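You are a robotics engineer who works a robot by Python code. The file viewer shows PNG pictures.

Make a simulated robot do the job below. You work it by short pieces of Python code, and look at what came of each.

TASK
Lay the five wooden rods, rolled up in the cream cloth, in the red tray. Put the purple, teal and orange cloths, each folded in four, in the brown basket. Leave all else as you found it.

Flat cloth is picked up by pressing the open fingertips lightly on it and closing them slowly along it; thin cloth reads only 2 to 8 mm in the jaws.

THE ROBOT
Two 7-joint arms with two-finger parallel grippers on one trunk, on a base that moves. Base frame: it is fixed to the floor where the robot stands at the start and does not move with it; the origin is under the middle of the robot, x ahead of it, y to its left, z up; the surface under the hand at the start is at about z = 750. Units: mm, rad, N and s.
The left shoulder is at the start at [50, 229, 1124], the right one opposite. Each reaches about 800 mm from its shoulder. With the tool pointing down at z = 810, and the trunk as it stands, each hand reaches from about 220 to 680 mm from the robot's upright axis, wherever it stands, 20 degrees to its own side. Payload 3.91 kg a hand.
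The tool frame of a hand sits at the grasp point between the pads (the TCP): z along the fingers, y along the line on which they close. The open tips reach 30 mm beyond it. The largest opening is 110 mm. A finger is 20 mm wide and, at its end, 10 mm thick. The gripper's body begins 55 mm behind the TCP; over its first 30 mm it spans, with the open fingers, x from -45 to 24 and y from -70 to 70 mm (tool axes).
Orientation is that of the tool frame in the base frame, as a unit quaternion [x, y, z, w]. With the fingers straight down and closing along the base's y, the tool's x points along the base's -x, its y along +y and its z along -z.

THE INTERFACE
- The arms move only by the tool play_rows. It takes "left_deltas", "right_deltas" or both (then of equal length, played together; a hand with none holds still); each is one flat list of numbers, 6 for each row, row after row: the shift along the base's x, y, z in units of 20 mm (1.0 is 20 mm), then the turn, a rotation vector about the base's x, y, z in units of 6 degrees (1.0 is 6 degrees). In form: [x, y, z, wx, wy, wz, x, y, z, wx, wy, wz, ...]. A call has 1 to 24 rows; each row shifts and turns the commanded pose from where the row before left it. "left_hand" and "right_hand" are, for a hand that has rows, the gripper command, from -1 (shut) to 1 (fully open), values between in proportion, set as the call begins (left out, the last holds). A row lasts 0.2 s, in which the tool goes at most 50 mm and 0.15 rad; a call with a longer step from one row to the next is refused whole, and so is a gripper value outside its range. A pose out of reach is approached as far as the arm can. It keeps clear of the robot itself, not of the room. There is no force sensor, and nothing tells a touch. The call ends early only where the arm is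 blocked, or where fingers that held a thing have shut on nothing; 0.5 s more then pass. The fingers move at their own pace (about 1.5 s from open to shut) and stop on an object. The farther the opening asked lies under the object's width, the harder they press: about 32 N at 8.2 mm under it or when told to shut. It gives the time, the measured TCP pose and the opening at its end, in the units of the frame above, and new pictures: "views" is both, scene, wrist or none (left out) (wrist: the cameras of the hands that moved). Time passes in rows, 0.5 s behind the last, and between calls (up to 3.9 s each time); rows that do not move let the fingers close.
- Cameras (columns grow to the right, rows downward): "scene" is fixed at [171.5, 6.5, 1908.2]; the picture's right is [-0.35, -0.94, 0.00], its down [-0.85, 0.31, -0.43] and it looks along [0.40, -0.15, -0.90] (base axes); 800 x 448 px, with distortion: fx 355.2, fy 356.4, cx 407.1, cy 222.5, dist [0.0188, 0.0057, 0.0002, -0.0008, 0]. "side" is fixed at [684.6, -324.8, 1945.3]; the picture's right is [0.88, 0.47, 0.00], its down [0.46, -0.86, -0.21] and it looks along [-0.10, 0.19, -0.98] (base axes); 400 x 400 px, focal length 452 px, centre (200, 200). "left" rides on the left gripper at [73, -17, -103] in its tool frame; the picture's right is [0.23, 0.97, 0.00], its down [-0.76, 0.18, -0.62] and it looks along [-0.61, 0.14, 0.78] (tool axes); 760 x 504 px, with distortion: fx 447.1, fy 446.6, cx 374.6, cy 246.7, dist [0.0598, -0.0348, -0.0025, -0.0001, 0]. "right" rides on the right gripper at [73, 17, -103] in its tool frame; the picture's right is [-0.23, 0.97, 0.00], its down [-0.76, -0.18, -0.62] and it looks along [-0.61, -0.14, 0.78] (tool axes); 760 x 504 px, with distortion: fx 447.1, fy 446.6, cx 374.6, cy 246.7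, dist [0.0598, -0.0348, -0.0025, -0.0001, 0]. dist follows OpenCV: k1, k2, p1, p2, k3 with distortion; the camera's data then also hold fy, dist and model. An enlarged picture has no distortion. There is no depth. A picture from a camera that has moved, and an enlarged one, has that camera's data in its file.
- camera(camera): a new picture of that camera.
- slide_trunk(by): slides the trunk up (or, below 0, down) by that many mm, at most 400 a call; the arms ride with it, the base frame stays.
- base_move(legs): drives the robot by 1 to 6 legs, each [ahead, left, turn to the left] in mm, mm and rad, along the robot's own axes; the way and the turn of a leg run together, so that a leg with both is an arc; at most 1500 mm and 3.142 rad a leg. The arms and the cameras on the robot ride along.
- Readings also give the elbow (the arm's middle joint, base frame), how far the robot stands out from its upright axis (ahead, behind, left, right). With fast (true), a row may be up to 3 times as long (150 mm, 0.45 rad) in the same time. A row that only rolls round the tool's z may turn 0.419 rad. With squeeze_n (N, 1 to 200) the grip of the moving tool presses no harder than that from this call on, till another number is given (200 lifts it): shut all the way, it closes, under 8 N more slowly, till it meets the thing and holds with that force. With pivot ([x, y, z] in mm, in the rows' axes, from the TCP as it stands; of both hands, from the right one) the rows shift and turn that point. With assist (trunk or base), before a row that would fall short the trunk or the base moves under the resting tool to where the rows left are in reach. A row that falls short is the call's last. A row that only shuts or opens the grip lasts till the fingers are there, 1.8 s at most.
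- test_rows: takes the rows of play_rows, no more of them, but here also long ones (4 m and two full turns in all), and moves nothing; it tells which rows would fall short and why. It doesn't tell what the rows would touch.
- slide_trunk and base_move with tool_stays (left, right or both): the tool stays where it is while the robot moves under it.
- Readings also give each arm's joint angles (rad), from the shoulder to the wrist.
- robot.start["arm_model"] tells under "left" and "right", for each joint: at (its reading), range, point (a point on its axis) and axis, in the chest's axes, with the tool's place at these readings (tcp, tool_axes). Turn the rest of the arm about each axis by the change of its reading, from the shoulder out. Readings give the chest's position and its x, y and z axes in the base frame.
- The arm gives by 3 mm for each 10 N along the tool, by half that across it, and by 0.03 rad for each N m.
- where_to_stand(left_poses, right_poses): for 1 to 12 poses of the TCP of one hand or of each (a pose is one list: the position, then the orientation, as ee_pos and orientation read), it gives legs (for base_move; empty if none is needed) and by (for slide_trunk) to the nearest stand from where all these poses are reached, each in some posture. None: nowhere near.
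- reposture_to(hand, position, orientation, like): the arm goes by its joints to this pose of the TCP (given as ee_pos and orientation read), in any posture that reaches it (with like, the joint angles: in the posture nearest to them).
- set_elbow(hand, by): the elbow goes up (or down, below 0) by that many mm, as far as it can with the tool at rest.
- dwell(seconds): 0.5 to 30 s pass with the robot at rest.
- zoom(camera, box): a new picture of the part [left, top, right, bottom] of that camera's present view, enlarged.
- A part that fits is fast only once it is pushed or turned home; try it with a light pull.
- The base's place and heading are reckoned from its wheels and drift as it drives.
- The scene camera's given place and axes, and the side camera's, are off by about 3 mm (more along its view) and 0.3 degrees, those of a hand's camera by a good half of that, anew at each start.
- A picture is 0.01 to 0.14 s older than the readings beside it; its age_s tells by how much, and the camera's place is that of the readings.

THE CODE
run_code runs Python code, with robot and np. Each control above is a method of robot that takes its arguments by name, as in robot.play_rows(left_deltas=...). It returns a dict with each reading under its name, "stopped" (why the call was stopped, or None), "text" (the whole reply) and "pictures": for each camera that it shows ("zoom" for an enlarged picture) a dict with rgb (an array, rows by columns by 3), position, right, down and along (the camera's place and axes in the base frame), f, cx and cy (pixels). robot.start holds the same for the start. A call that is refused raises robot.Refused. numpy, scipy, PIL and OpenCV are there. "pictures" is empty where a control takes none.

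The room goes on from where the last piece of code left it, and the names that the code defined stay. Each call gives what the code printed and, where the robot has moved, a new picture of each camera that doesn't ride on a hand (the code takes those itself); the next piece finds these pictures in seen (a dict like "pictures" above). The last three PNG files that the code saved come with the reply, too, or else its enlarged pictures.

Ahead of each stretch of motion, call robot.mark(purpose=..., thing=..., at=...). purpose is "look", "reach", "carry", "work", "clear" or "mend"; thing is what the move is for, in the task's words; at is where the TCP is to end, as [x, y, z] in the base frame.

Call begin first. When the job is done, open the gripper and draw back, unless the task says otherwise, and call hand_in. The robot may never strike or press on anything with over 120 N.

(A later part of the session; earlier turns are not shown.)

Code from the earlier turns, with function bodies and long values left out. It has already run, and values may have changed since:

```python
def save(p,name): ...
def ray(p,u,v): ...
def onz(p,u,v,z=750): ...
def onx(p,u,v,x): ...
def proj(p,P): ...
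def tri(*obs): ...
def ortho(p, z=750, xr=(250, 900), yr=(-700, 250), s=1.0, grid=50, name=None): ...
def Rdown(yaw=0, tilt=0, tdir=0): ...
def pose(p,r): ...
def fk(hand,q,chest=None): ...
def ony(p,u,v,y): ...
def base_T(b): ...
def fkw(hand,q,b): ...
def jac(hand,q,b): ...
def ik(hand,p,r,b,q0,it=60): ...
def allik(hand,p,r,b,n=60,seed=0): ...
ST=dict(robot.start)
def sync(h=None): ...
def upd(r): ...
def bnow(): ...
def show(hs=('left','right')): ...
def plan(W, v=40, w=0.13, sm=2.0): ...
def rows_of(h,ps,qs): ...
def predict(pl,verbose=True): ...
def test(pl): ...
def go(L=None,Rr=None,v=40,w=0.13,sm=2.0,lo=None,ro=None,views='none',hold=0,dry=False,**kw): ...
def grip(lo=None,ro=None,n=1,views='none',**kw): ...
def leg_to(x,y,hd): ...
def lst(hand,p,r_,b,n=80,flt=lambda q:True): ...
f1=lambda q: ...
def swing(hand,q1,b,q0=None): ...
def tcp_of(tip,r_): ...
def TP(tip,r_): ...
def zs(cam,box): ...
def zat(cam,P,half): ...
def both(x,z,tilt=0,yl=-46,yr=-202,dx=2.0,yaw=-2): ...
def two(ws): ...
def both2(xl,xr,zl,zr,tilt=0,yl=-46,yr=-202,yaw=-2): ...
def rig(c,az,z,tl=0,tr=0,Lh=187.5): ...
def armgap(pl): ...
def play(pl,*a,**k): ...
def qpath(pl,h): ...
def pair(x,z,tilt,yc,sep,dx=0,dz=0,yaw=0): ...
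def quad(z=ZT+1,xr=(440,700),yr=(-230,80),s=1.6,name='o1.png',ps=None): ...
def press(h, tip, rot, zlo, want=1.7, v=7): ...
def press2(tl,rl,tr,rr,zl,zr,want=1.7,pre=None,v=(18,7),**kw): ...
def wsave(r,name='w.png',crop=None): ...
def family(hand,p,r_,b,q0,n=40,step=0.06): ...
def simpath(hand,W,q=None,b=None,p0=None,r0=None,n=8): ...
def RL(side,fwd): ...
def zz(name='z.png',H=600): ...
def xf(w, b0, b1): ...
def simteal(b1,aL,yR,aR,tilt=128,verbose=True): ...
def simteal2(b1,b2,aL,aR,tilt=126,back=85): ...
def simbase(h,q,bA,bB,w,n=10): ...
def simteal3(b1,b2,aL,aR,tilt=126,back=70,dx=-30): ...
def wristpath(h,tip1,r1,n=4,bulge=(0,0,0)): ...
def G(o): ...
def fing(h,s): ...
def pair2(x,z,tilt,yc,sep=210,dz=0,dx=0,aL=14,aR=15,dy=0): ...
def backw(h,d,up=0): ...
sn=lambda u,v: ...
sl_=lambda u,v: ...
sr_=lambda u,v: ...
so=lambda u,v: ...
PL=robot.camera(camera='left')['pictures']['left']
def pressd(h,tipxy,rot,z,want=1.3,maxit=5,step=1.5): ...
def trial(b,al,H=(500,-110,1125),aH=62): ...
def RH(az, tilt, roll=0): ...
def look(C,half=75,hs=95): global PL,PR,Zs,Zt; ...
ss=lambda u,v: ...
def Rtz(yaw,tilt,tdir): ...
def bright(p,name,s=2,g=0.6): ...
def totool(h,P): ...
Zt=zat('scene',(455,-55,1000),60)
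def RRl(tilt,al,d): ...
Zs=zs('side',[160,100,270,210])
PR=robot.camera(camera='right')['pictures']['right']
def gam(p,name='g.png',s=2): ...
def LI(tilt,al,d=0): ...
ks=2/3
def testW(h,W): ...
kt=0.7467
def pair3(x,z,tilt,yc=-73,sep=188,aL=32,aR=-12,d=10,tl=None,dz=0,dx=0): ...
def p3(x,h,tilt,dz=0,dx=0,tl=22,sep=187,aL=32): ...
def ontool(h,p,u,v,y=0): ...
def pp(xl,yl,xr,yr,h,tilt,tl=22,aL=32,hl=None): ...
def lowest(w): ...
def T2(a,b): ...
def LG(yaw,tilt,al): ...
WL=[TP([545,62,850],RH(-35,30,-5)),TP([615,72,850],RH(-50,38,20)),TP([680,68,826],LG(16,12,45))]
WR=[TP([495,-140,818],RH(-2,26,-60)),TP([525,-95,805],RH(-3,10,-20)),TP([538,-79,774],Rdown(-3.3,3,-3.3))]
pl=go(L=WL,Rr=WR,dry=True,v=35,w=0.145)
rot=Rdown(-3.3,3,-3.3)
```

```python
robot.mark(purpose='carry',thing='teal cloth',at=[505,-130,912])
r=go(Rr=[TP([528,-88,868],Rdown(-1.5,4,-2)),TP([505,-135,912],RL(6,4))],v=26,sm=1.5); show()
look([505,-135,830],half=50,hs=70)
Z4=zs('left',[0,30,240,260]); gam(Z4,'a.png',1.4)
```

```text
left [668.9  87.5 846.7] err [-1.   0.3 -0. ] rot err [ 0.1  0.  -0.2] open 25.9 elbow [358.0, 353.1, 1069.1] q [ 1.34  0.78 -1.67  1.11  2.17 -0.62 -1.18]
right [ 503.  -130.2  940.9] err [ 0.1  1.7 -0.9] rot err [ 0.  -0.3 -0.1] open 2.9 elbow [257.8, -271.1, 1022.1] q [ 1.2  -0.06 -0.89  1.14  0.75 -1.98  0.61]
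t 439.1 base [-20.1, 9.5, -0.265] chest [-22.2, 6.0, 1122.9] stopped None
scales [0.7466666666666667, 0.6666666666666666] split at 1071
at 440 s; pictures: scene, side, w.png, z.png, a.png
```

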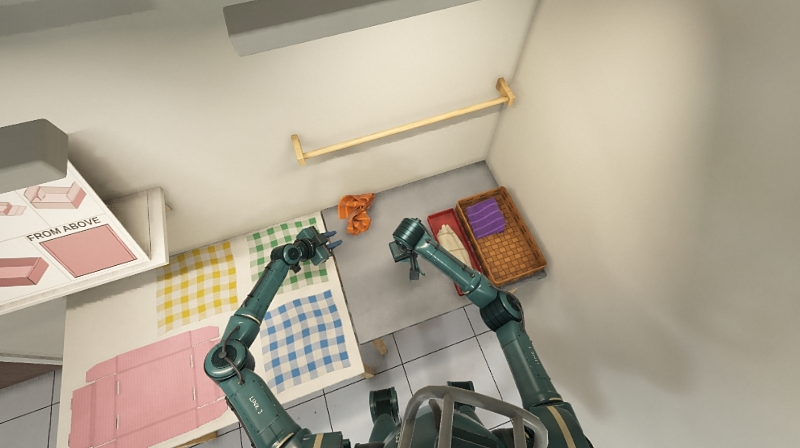

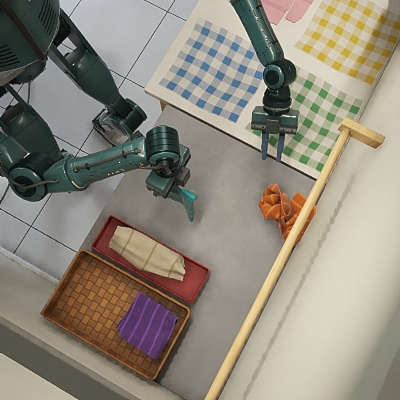

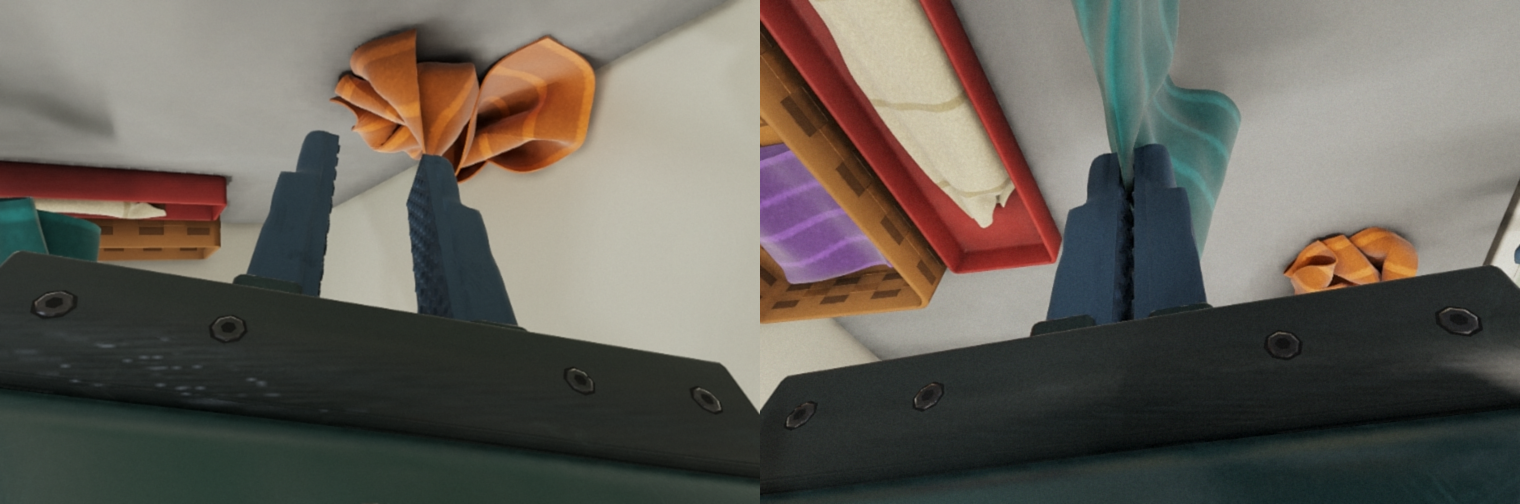

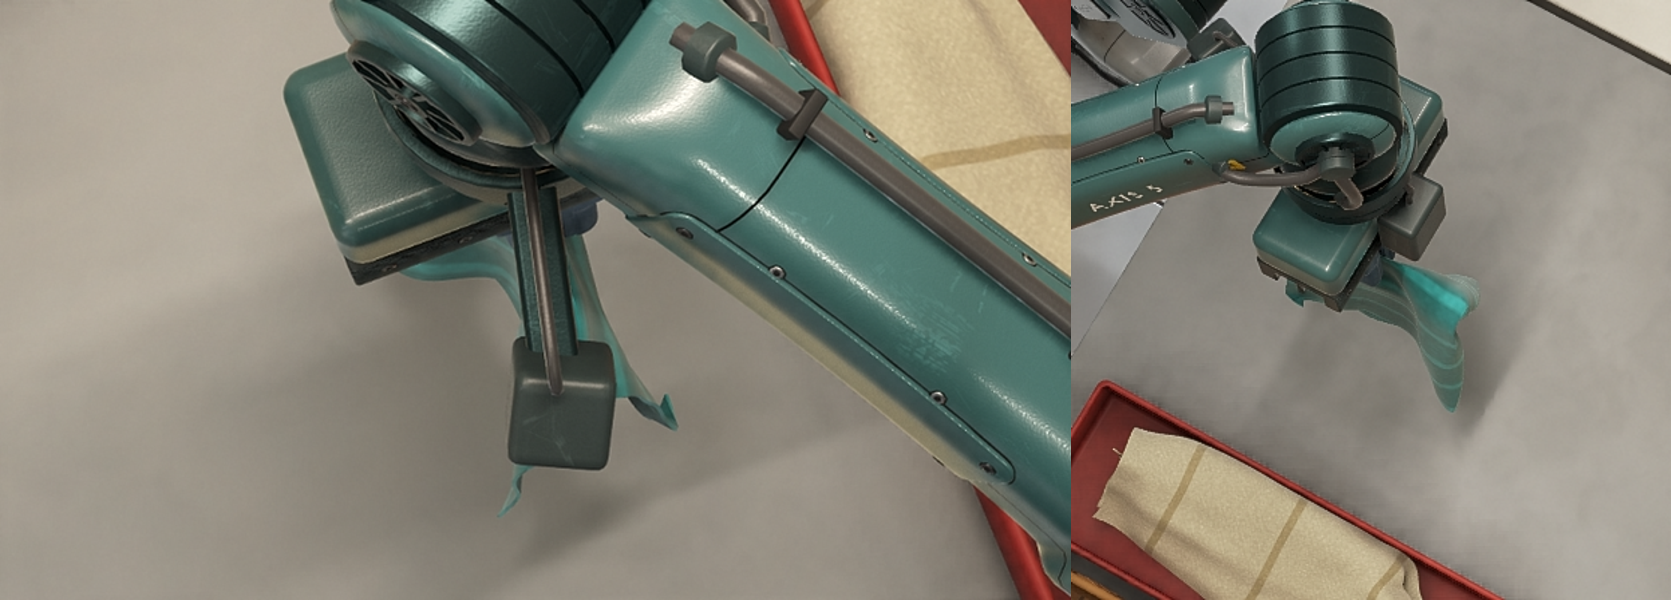

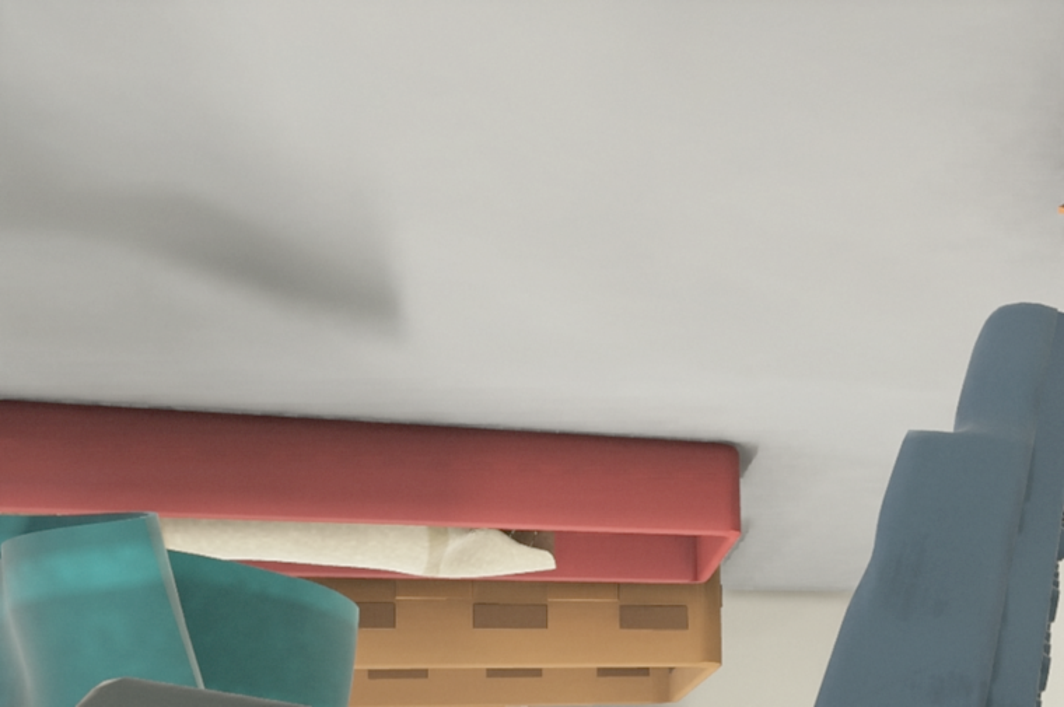

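```python
XB=455
W=[TP([478,-215,926],RL(11,5)),TP([XB,-360,934],RL(20,2)),TP([XB,-464,920],RL(25,0))]
pl=go(Rr=W,v=[34,38,30],dry=True,sm=2.5)
robot.mark(purpose='carry',thing='teal cloth',at=[XB,-464,920])
r=play(pl); show()
```

```text
pred right rows 13 q [ 1.33  0.63 -1.18  1.31  0.89 -1.89  0.25] elbow [ 171. -456. 1069.] min y -456.0 max err 0.0
test: every row is in reach
left [669.   87.5 846.7] err [-0.9  0.3 -0. ] rot err [ 0.1  0.  -0.2] open 25.9 elbow [358.0, 353.1, 1069.1] q [ 1.35  0.78 -1.67  1.11  2.17 -0.62 -1.18]
right [ 454.6 -449.5  945.5] err [-0.4  1.8 -1.7] rot err [-0.1 -0.3  0.1] open 2.9 elbow [168.1, -465.0, 1113.1] q [ 1.53  0.67 -1.52  1.32  1.12 -1.74  0.35]
t 443.1 base [-20.1, 9.5, -0.265] chest [-22.2, 5.9, 1122.8] stopped None
at 443 s; pictures: scene, side
```

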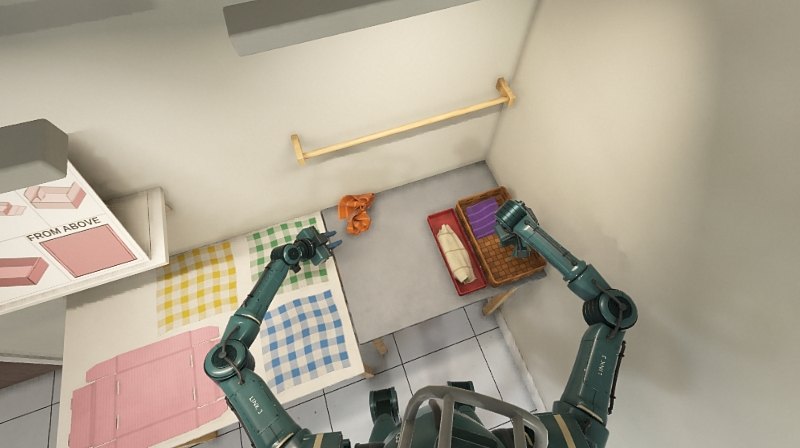

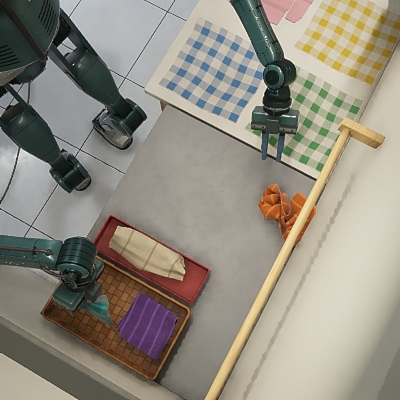

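```python
look([480,-455,800],half=42,hs=65)
```

```text
scales [0.7466666666666667, 0.6666666666666666] split at 1071
at 444 s; pictures: w.png, z.png
```

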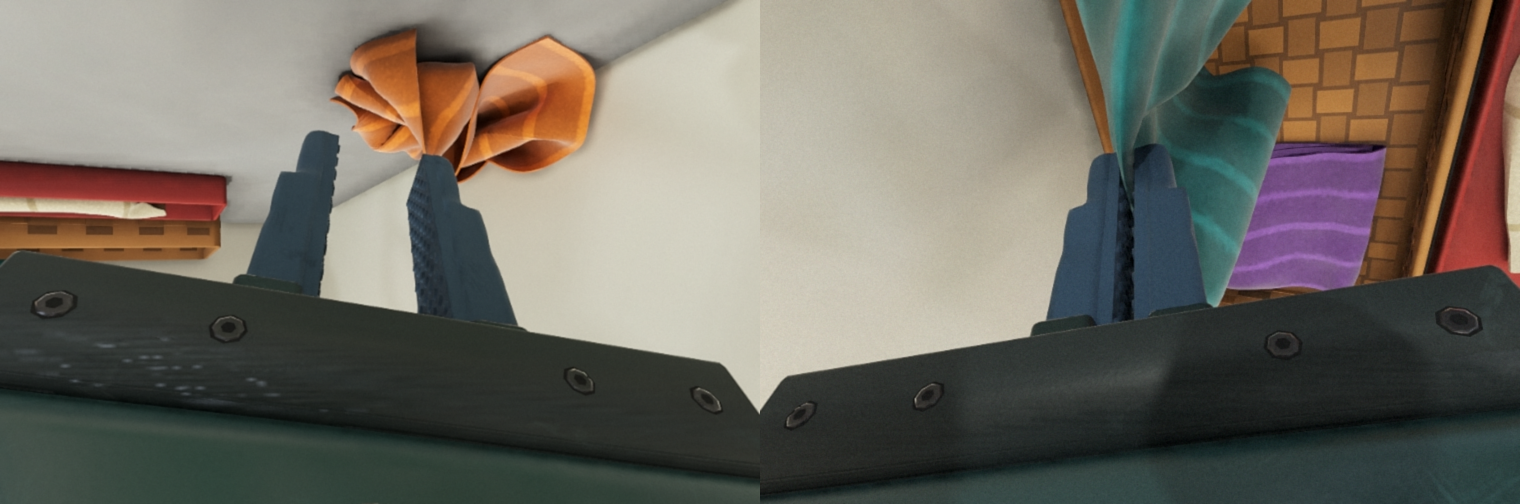

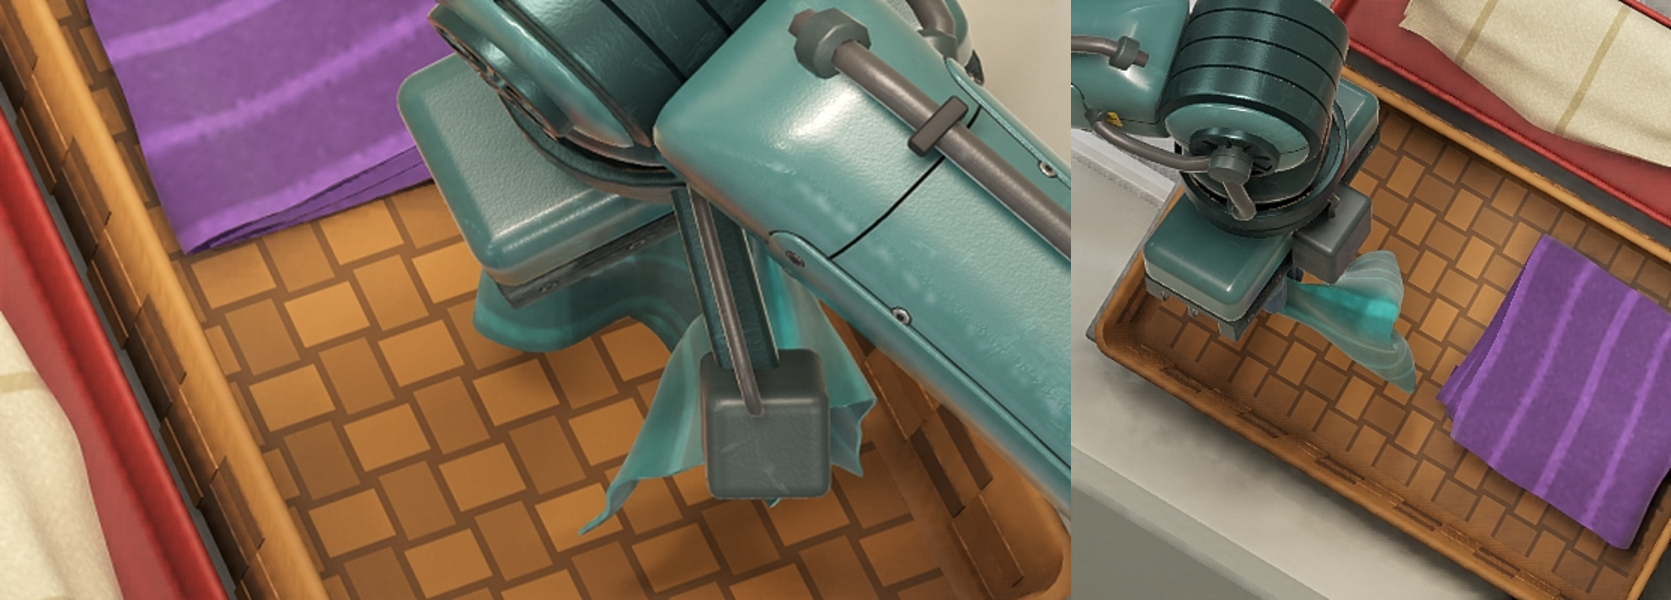

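```python
for n,uv in [('A',(580,535)),('A2',(630,482)),('T1?',(772,505)),('R1',(860,475)),('R2',(878,400)),('lobe',(475,330)),('lobe2',(540,350)),('valley',(640,318)),('v2',(672,350))]: print(n,onz(Zt,uv[0]*kt,uv[1]*kt,812).round(),onz(Zt,uv[0]*kt,uv[1]*kt,830).round())
for n,uv in [('lobe',(1392,253)),('ridge end',(1400,305)),('far R',(1412,390)),('R',(1340,345))]: print(n,(onz(Zs,(uv[0]-1071)*ks,uv[1]*ks,812)-[0,8,0]).round())
print('lobe',tri((Zt,475*kt,325*kt),(PR,1288-760,85)))
print(onz(PR,1288-760,85,815),onz(PR,1205-760,70,812))
Z4=zat('scene',[430,-460,830],22); gam(Z4,'a.png',1.6)
```

```text
A [ 416. -430.  812.] [ 412. -423.  830.]
A2 [ 424. -449.  812.] [ 420. -441.  830.]
T1? [ 406. -480.  812.] [ 402. -472.  830.]
R1 [ 405. -505.  812.] [ 401. -496.  830.]
R2 [ 422. -519.  812.] [ 418. -510.  830.]
lobe [ 475. -431.  812.] [ 470. -423.  830.]
lobe2 [ 464. -444.  812.] [ 459. -436.  830.]
valley [ 463. -472.  812.] [ 458. -464.  830.]
v2 [ 452. -476.  812.] [ 448. -468.  830.]
lobe [ 479. -435.  812.]
ridge end [ 497. -456.  812.]
far R [ 524. -490.  812.]
R [ 479. -489.  812.]
lobe (array([ 480.9, -438.3,  792.8]), [0.8, 0.8])
[ 470.98 -433.5   815.  ] [ 461.7  -474.11  812.  ]
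at 444 s; pictures: a.png
```

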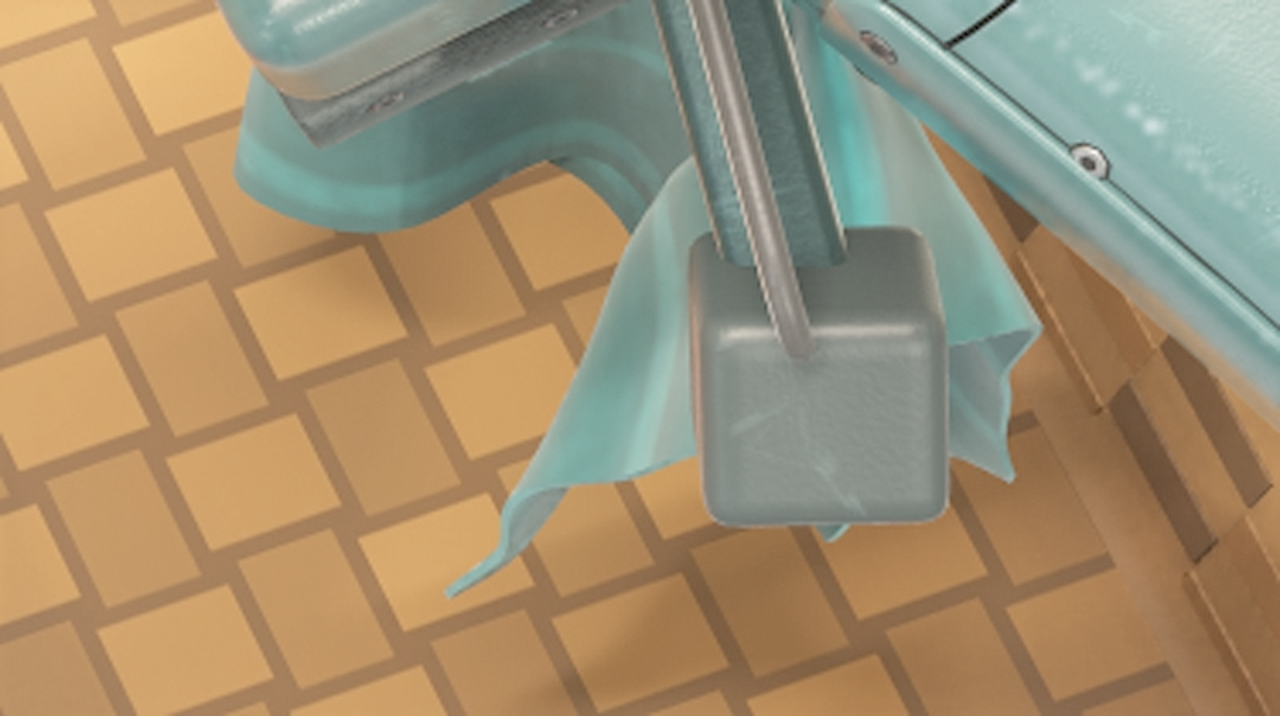

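```python
W=[TP([XB,-480,896],RL(27,0)),TP([XB,-528,878],RL(33,0)),TP([XB,-527,862],RL(34,0)),TP([XB,-492,853],RL(33,0)),TP([XB,-468,838],RL(32,0))]
pl=go(Rr=W,v=[22,22,12,20,18],dry=True,sm=1)
robot.mark(purpose='carry',thing='teal cloth',at=[XB,-468,838])
r=play(pl); show()
look([460,-470,780],half=34,hs=55)
```

```text
pred right rows 10 q [ 1.4   0.62 -1.61  1.28  0.97 -1.64  0.44] elbow [ 177. -453. 1078.] min y -468.0 max err 0.0
test: every row is in reach
left [668.9  87.4 846.9] err [-1.   0.2  0.2] rot err [ 0.1  0.  -0.2] open 25.9 elbow [358.0, 353.1, 1069.1] q [ 1.34  0.78 -1.67  1.11  2.17 -0.62 -1.18]
right [ 454.8 -449.9  862.2] err [-0.2  2.2 -1.2] rot err [-0.  -0.2  0.2] open 2.9 elbow [177.0, -453.0, 1076.0] q [ 1.4   0.62 -1.61  1.29  0.96 -1.64  0.45]
t 445.9 base [-20.1, 9.5, -0.265] chest [-22.3, 5.9, 1123.1] stopped None
scales [0.7466666666666667, 0.6666666666666666] split at 1071
at 446 s; pictures: scene, side, w.png, z.png
```

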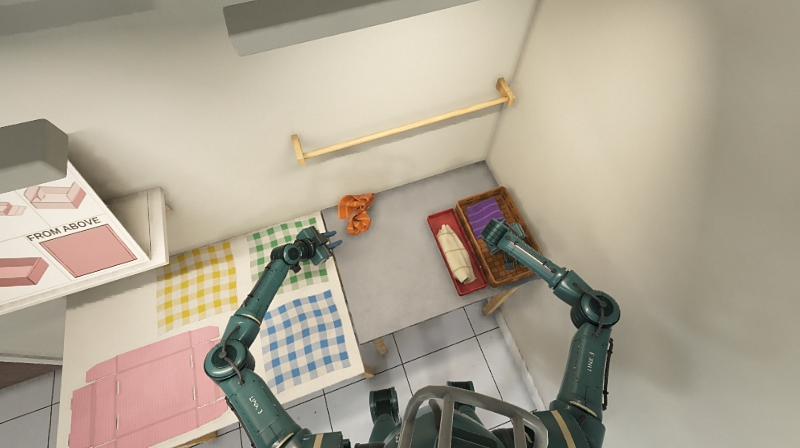

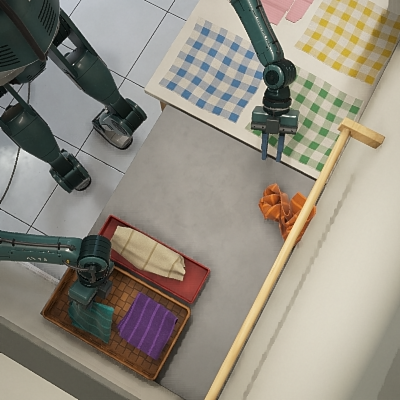

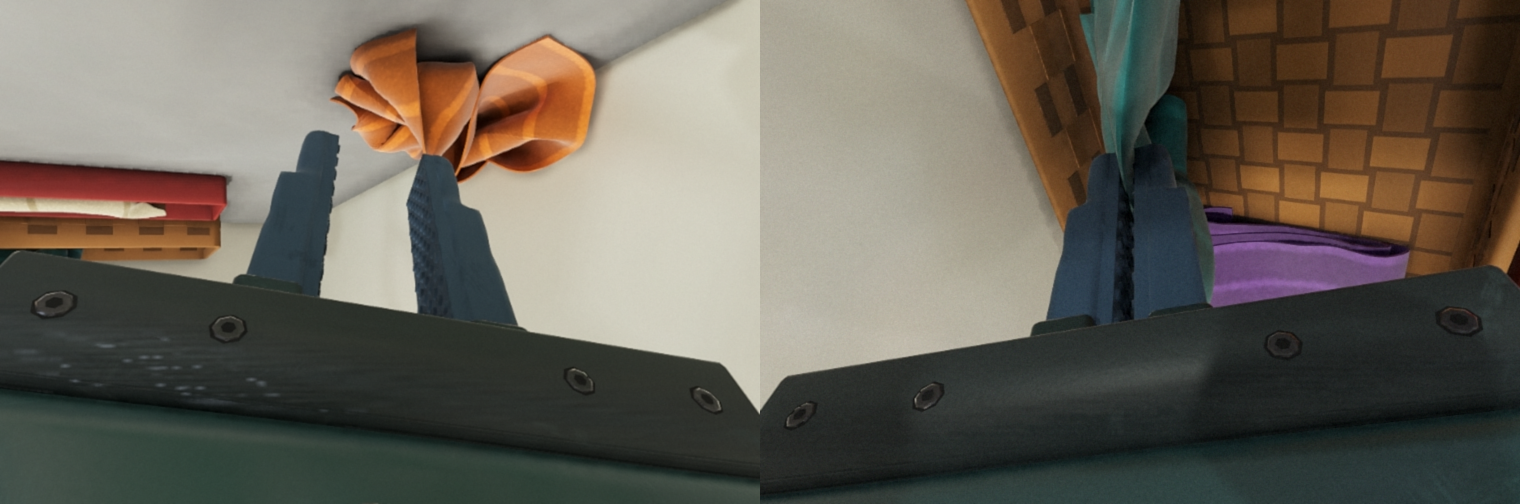

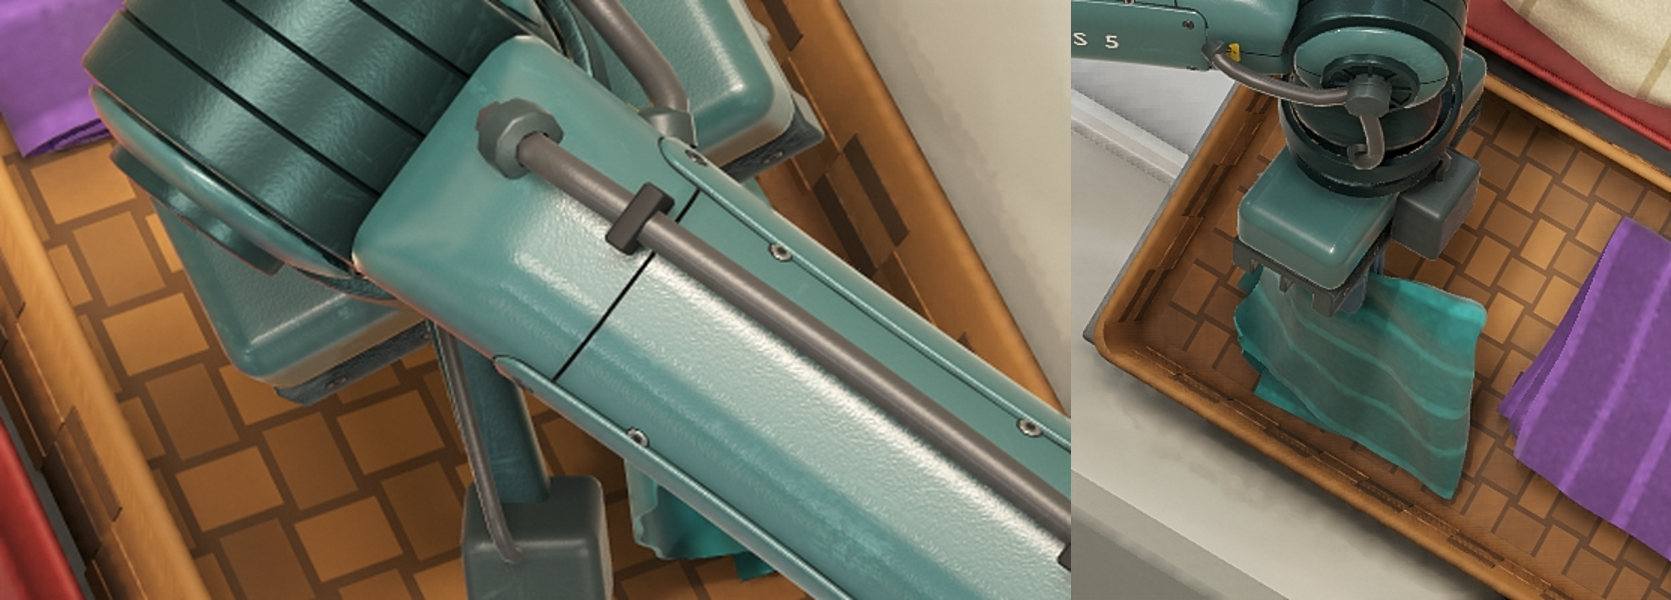

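```python
Z4=zat('scene',[410,-490,775],16); gam(Z4,'a.png',1.6)
Z5=zat('side',[430,-490,775],28); gam(Z5,'b.png',2.2)
Z6=zs('right',[290,0,490,130]); gam(Z6,'c.png',1.4)
```

```text
at 446 s; pictures: a.png, b.png, c.png
```

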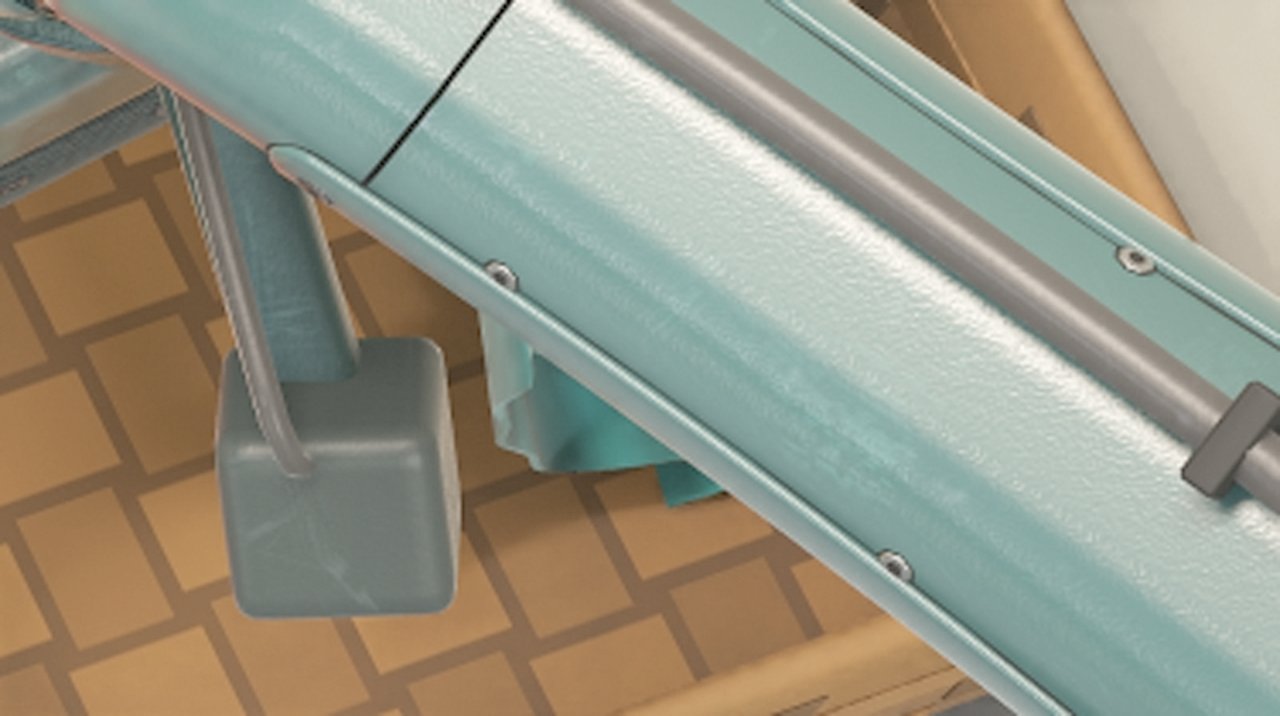

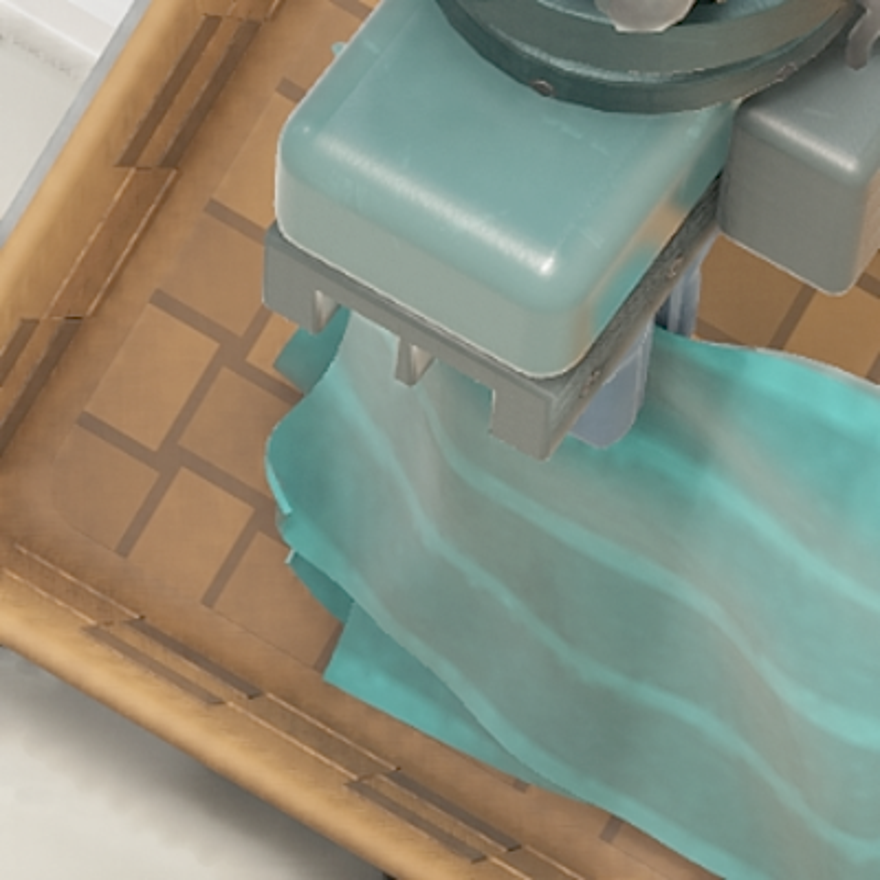

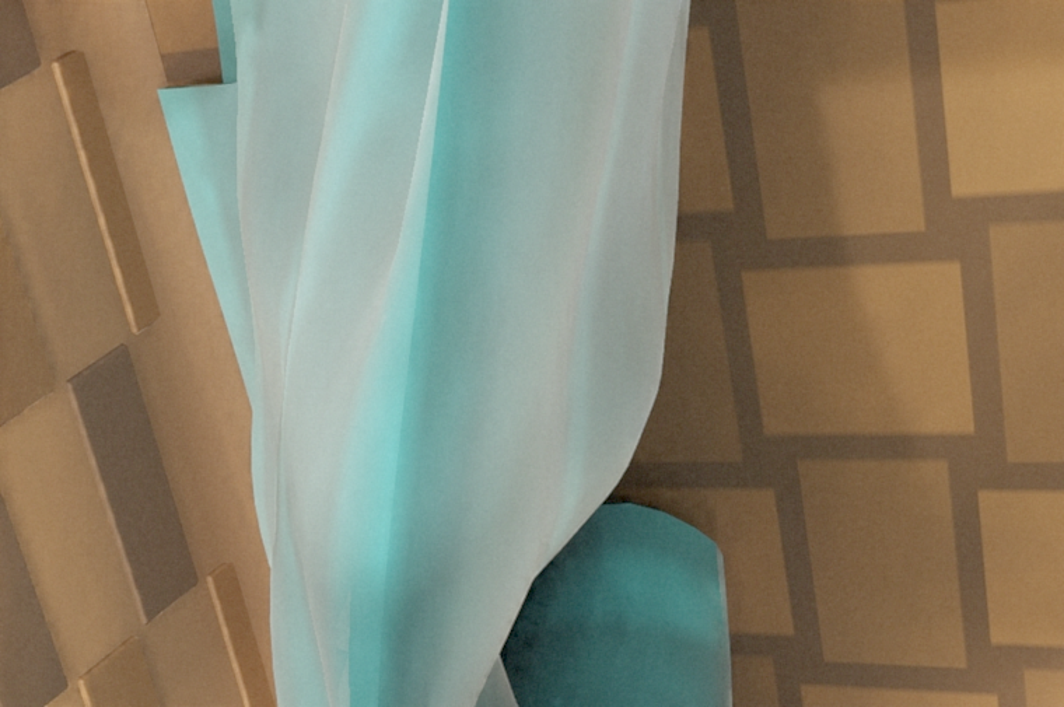

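```python
print('A scene',onz(Z4,670/1.6,505/1.6,758),'side',onz(Z5,277/2.2,365/2.2,758),tri((Z4,670/1.6,505/1.6),(Z5,277/2.2,365/2.2)))
for n,uv in [('c2',(278,525)),('c3',(290,558)),('c4',(325,680))]: print(n,onz(Z5,uv[0]/2.2,uv[1]/2.2,760)-[0,8,0])
print('c4 wrist',onz(Z6,160/1.4,90/1.4,758),'lobe',onz(Z6,718/1.4,548/1.4,758),onz(Z6,620/1.4,503/1.4,758))
print('ridge near end',onz(Z4,497/1.6,440/1.6,825),onz(Z4,535/1.6,470/1.6,810))
```

```text
A scene [ 395.19 -490.7   758.  ] side [ 394.65 -495.92  758.  ] (array([ 394.9, -494.6,  753.7]), [2.3, 2.3])
c2 [ 408.63 -525.05  760.  ]
c3 [ 413.07 -528.54  760.  ]
c4 [ 428.11 -542.09  760.  ]
c4 wrist [ 424.11 -538.8   758.  ] lobe [ 466.89 -489.72  758.  ] [ 462.69 -499.05  758.  ]
ridge near end [ 397.23 -445.46  825.  ] [ 395.12 -454.37  810.  ]
at 446 s; pictures: none, as the robot has not moved
```

```python
W=[TP([XB,-443,818],RL(29,0)),TP([XB,-424,797],RL(25,0)),TP([XB,-414,779],RL(24,0))]
robot.mark(purpose='carry',thing='teal cloth',at=[XB,-414,779])
r=go(Rr=W,v=[18,15,12],sm=1)
r=grip(ro=14)
robot.mark(purpose='clear',thing='teal cloth',at=[XB,-385,850])
r=go(Rr=[TP([XB,-404,799],RL(23,0)),TP([XB,-390,835],RL(22,0)),TP([450,-330,890],RL(15,8))],v=[14,22,32],sm=1.5); show()
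look([490,-460,770],half=36,hs=62)
```

```text
left [668.8  87.4 846.8] err [-1.1  0.2  0.1] rot err [ 0.1  0.  -0.2] open 25.9 elbow [358.2, 353.0, 1068.9] q [ 1.34  0.78 -1.67  1.1   2.17 -0.62 -1.18]
right [ 445.9 -320.8  917.9] err [-0.1  1.4 -0.8] rot err [ 0.1 -0.4  0.1] open 13.9 elbow [178.9, -453.0, 1087.0] q [ 1.42  0.61 -1.44  1.6   1.16 -1.68  0.71]
t 450.4 base [-20.1, 9.5, -0.265] chest [-22.0, 5.9, 1123.1] stopped None
scales [0.7466666666666667, 0.6666666666666666] split at 1071
at 450 s; pictures: scene, side, w.png, z.png
```

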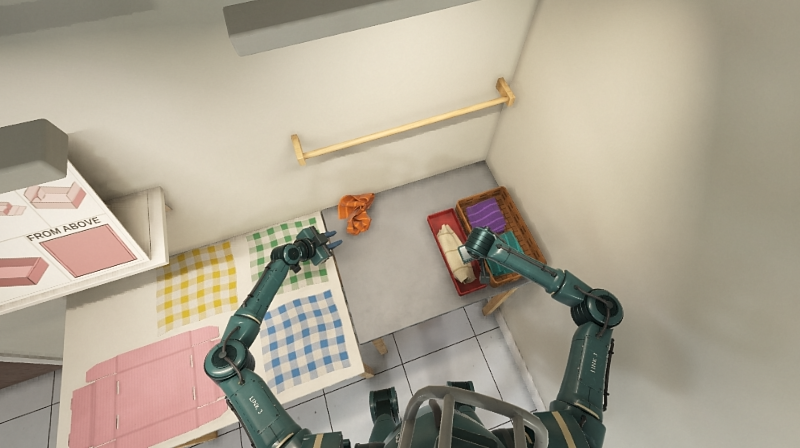

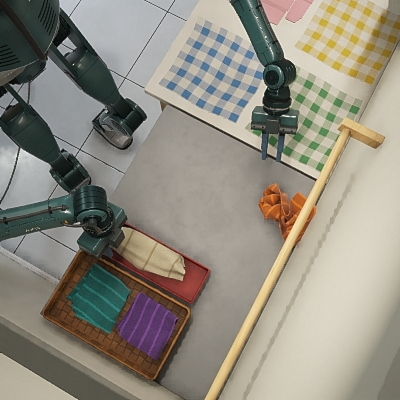

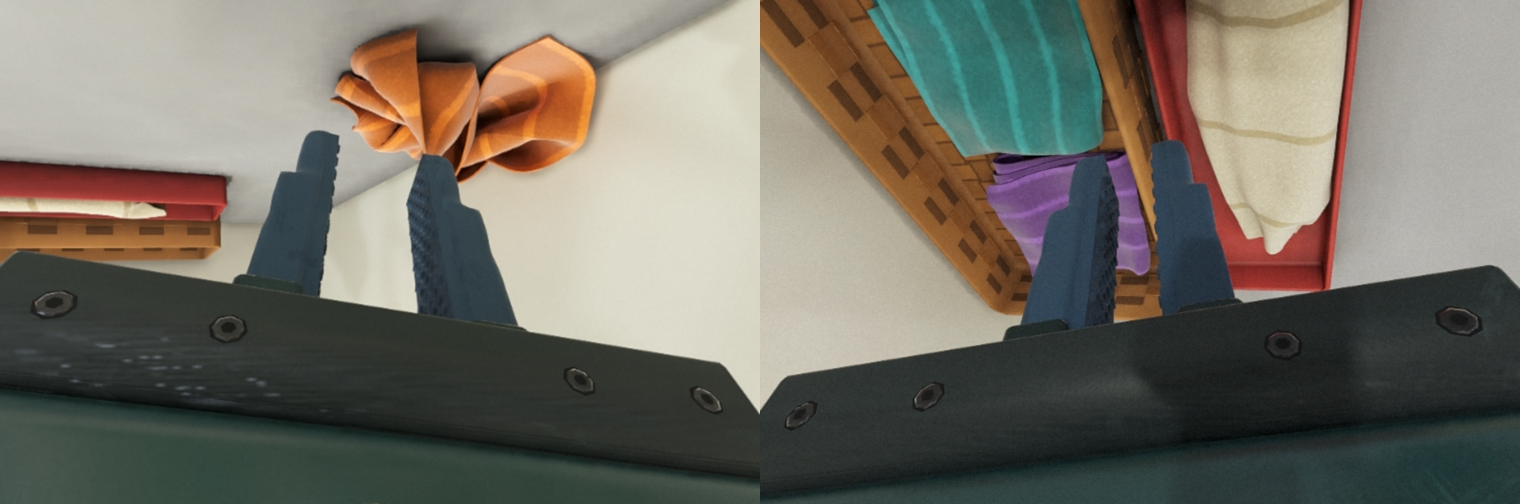

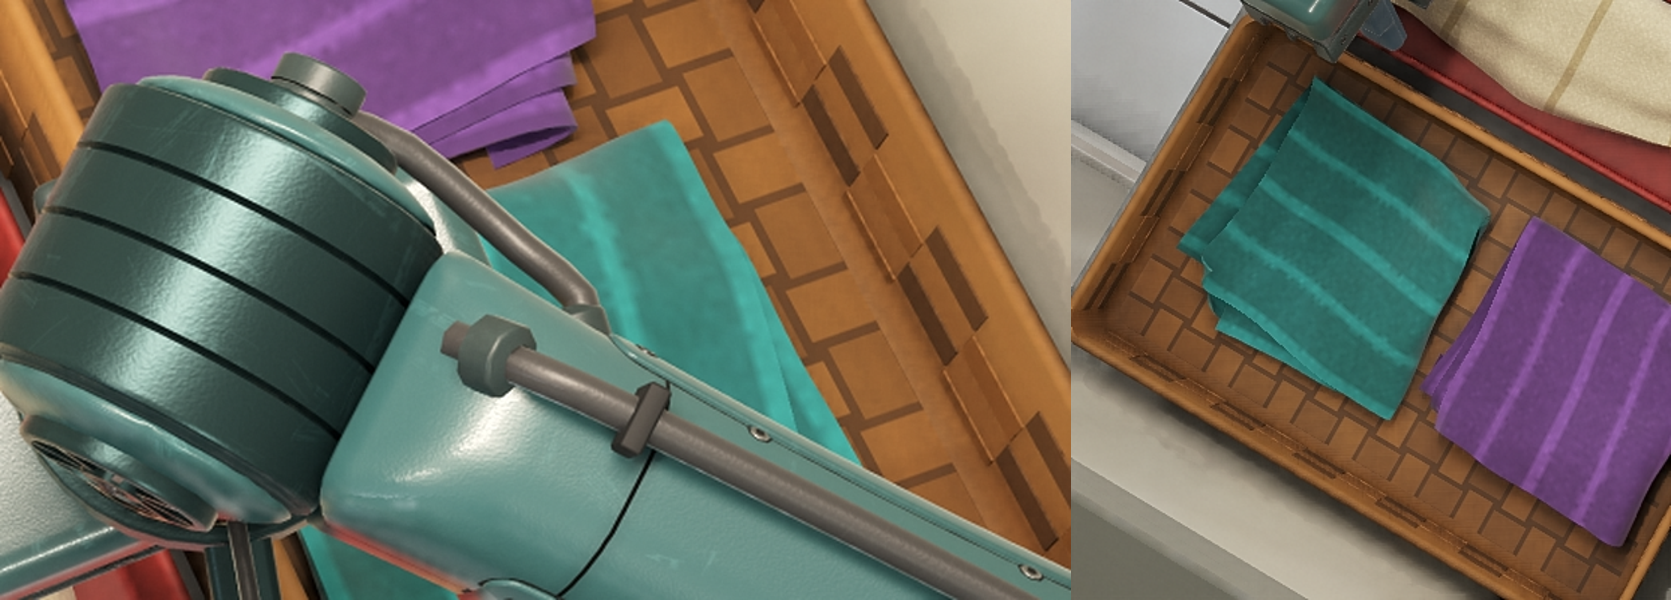

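```python
Z5=zat('side',[450,-455,762],36); gam(Z5,'b.png',2.5)
def SP(u,v,z=762): return (onz(Z5,u/2.5,v/2.5,z)-[0,8,0]).round(0)[:2]
for n,uv in [('A',(1179,245)),('B',(1203,262)),('c3',(1208,296)),('D',(1216,331)),('far R',(1392,419)),('far L',(1490,212)),('near L',(1315,80))]: print(n,(onz(Zs,(uv[0]-1071)*ks,uv[1]*ks,762)-[0,8,0]).round(0))
```

```text
A [ 382. -492.  762.]
B [ 398. -494.  762.]
c3 [ 409. -507.  762.]
D [ 422. -520.  762.]
far R [ 526. -515.  762.]
far L [ 518. -399.  762.]
near L [ 400. -384.  762.]
at 450 s; pictures: b.png
```

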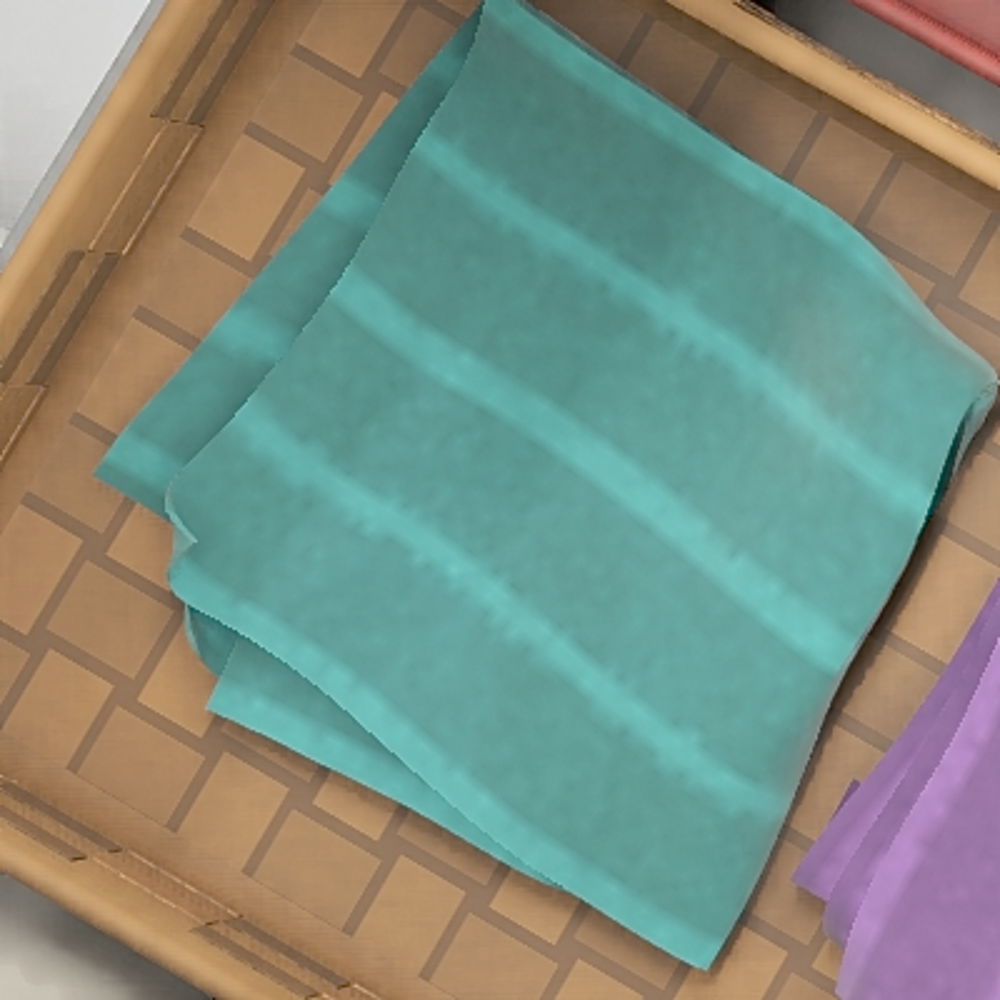

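```python
rot=RL(17,4)
W=[TP([458,-420,835],RL(17,5)),TP([462,-452,778],rot)]
pl=go(Rr=W,v=[32,24],dry=True,sm=1.5)
simpath('right',W+[TP([462,-452,762],rot),TP([436,-480,762],rot)])
Z7=zs('side',[35,285,95,345]); gam(Z7,'b.png',2)
for uv in [(120,400),(300,560),(250,200)]: print(onz(Z7,uv[0]/2,uv[1]/2,756))
```

```text
pred right rows 8 q [ 1.28  0.66 -1.52  1.22  1.09 -1.41  0.38] elbow [ 162. -459. 1050.] min y -465.0 max err 0.0
test: every row is in reach
  tip [ 458. -420.  835.] q [ 1.36  0.68 -1.49  1.38  1.12 -1.54  0.47] elb [ 161. -466. 1072.] err 0.0
  tip [ 462. -452.  778.] q [ 1.28  0.66 -1.52  1.22  1.09 -1.41  0.38] elb [ 162. -459. 1050.] err 0.0
  tip [ 462. -452.  762.] q [ 1.26  0.64 -1.53  1.19  1.08 -1.38  0.38] elb [ 163. -456. 1043.] err 0.0
  tip [ 436. -480.  762.] q [ 1.24  0.75 -1.53  1.28  1.08 -1.36  0.36] elb [ 137. -477. 1047.] err 0.0
[ 352.97 -548.81  756.  ]
[ 399.07 -557.55  756.  ]
[ 354.89 -505.32  756.  ]
at 450 s; pictures: scene, side, b.png
```

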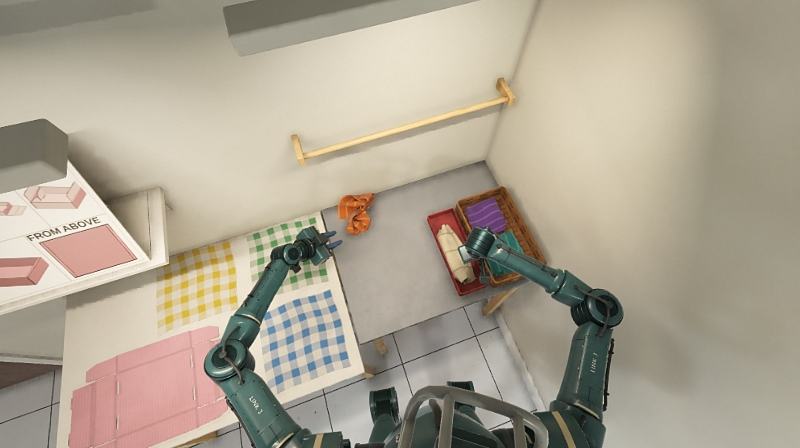

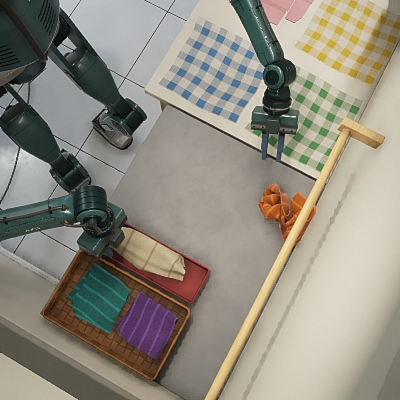

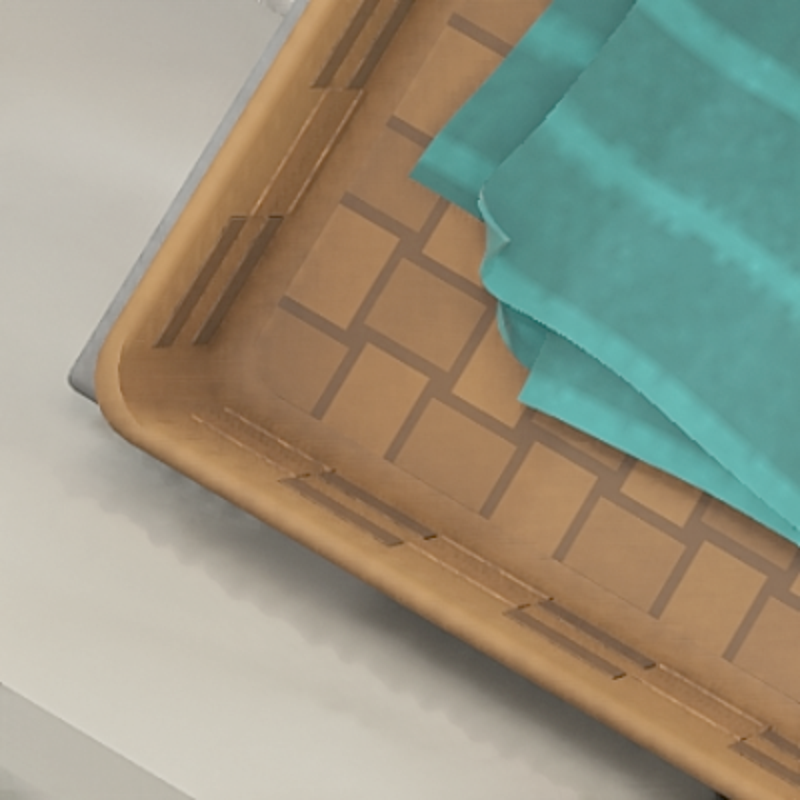

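```python
rot=RL(19,4)
robot.mark(purpose='work',thing='teal cloth',at=[437,-478,764])
r=go(Rr=[TP([458,-418,838],RL(18,5)),TP([464,-450,774],rot)],v=[32,24],sm=1.5,ro=0,squeeze_n=10)
z=pressd('right',(464,-450),rot,766.5,want=0.8,maxit=6)
r=go(Rr=[TP([437,-478,z],rot)],v=10,sm=1); show()
robot.mark(purpose='clear',thing='teal cloth',at=[445,-330,895])
r=go(Rr=[TP([437,-472,z+22],rot),TP([440,-420,845],RL(18,6)),TP([445,-320,895],RL(14,10))],v=[14,30,36],sm=1.5); show()
Z5=zat('side',[440,-470,762],38); gam(Z5,'b.png',2.5)
PR=robot.camera(camera='right')['pictures']['right']; gam(PR,'w.png',1.5)
```

```text
z cmd 766.5 give 0.3
z cmd 765.0 give 0.5
left [668.8  87.5 846.9] err [-1.1  0.3  0.2] rot err [ 0.1  0.  -0.2] open 25.9 elbow [358.2, 353.0, 1068.9] q [ 1.34  0.78 -1.67  1.11  2.17 -0.62 -1.18]
right [ 434.4 -465.9  792.3] err [-0.6  2.3 -1. ] rot err [ 0.2 -0.5  0.2] open 0.0 elbow [138.0, -476.2, 1047.1] q [ 1.25  0.74 -1.54  1.3   1.04 -1.37  0.4 ]
t 455.4 base [-20.1, 9.5, -0.265] chest [-22.1, 5.9, 1122.7] stopped None
left [668.9  87.3 846.9] err [-1.   0.1  0.2] rot err [ 0.1  0.  -0.2] open 25.9 elbow [358.2, 353.0, 1068.9] q [ 1.34  0.78 -1.67  1.1   2.17 -0.62 -1.18]
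right [ 439.6 -311.   923.4] err [-0.3  1.7 -0.3] rot err [ 0.1 -0.4 -0.2] open 0.0 elbow [175.1, -455.9, 1088.0] q [ 1.43  0.63 -1.43  1.66  1.16 -1.67  0.76]
t 457.5 base [-20.1, 9.5, -0.265] chest [-22.0, 5.9, 1123.3] stopped None
at 458 s; pictures: scene, side, b.png, w.png
```

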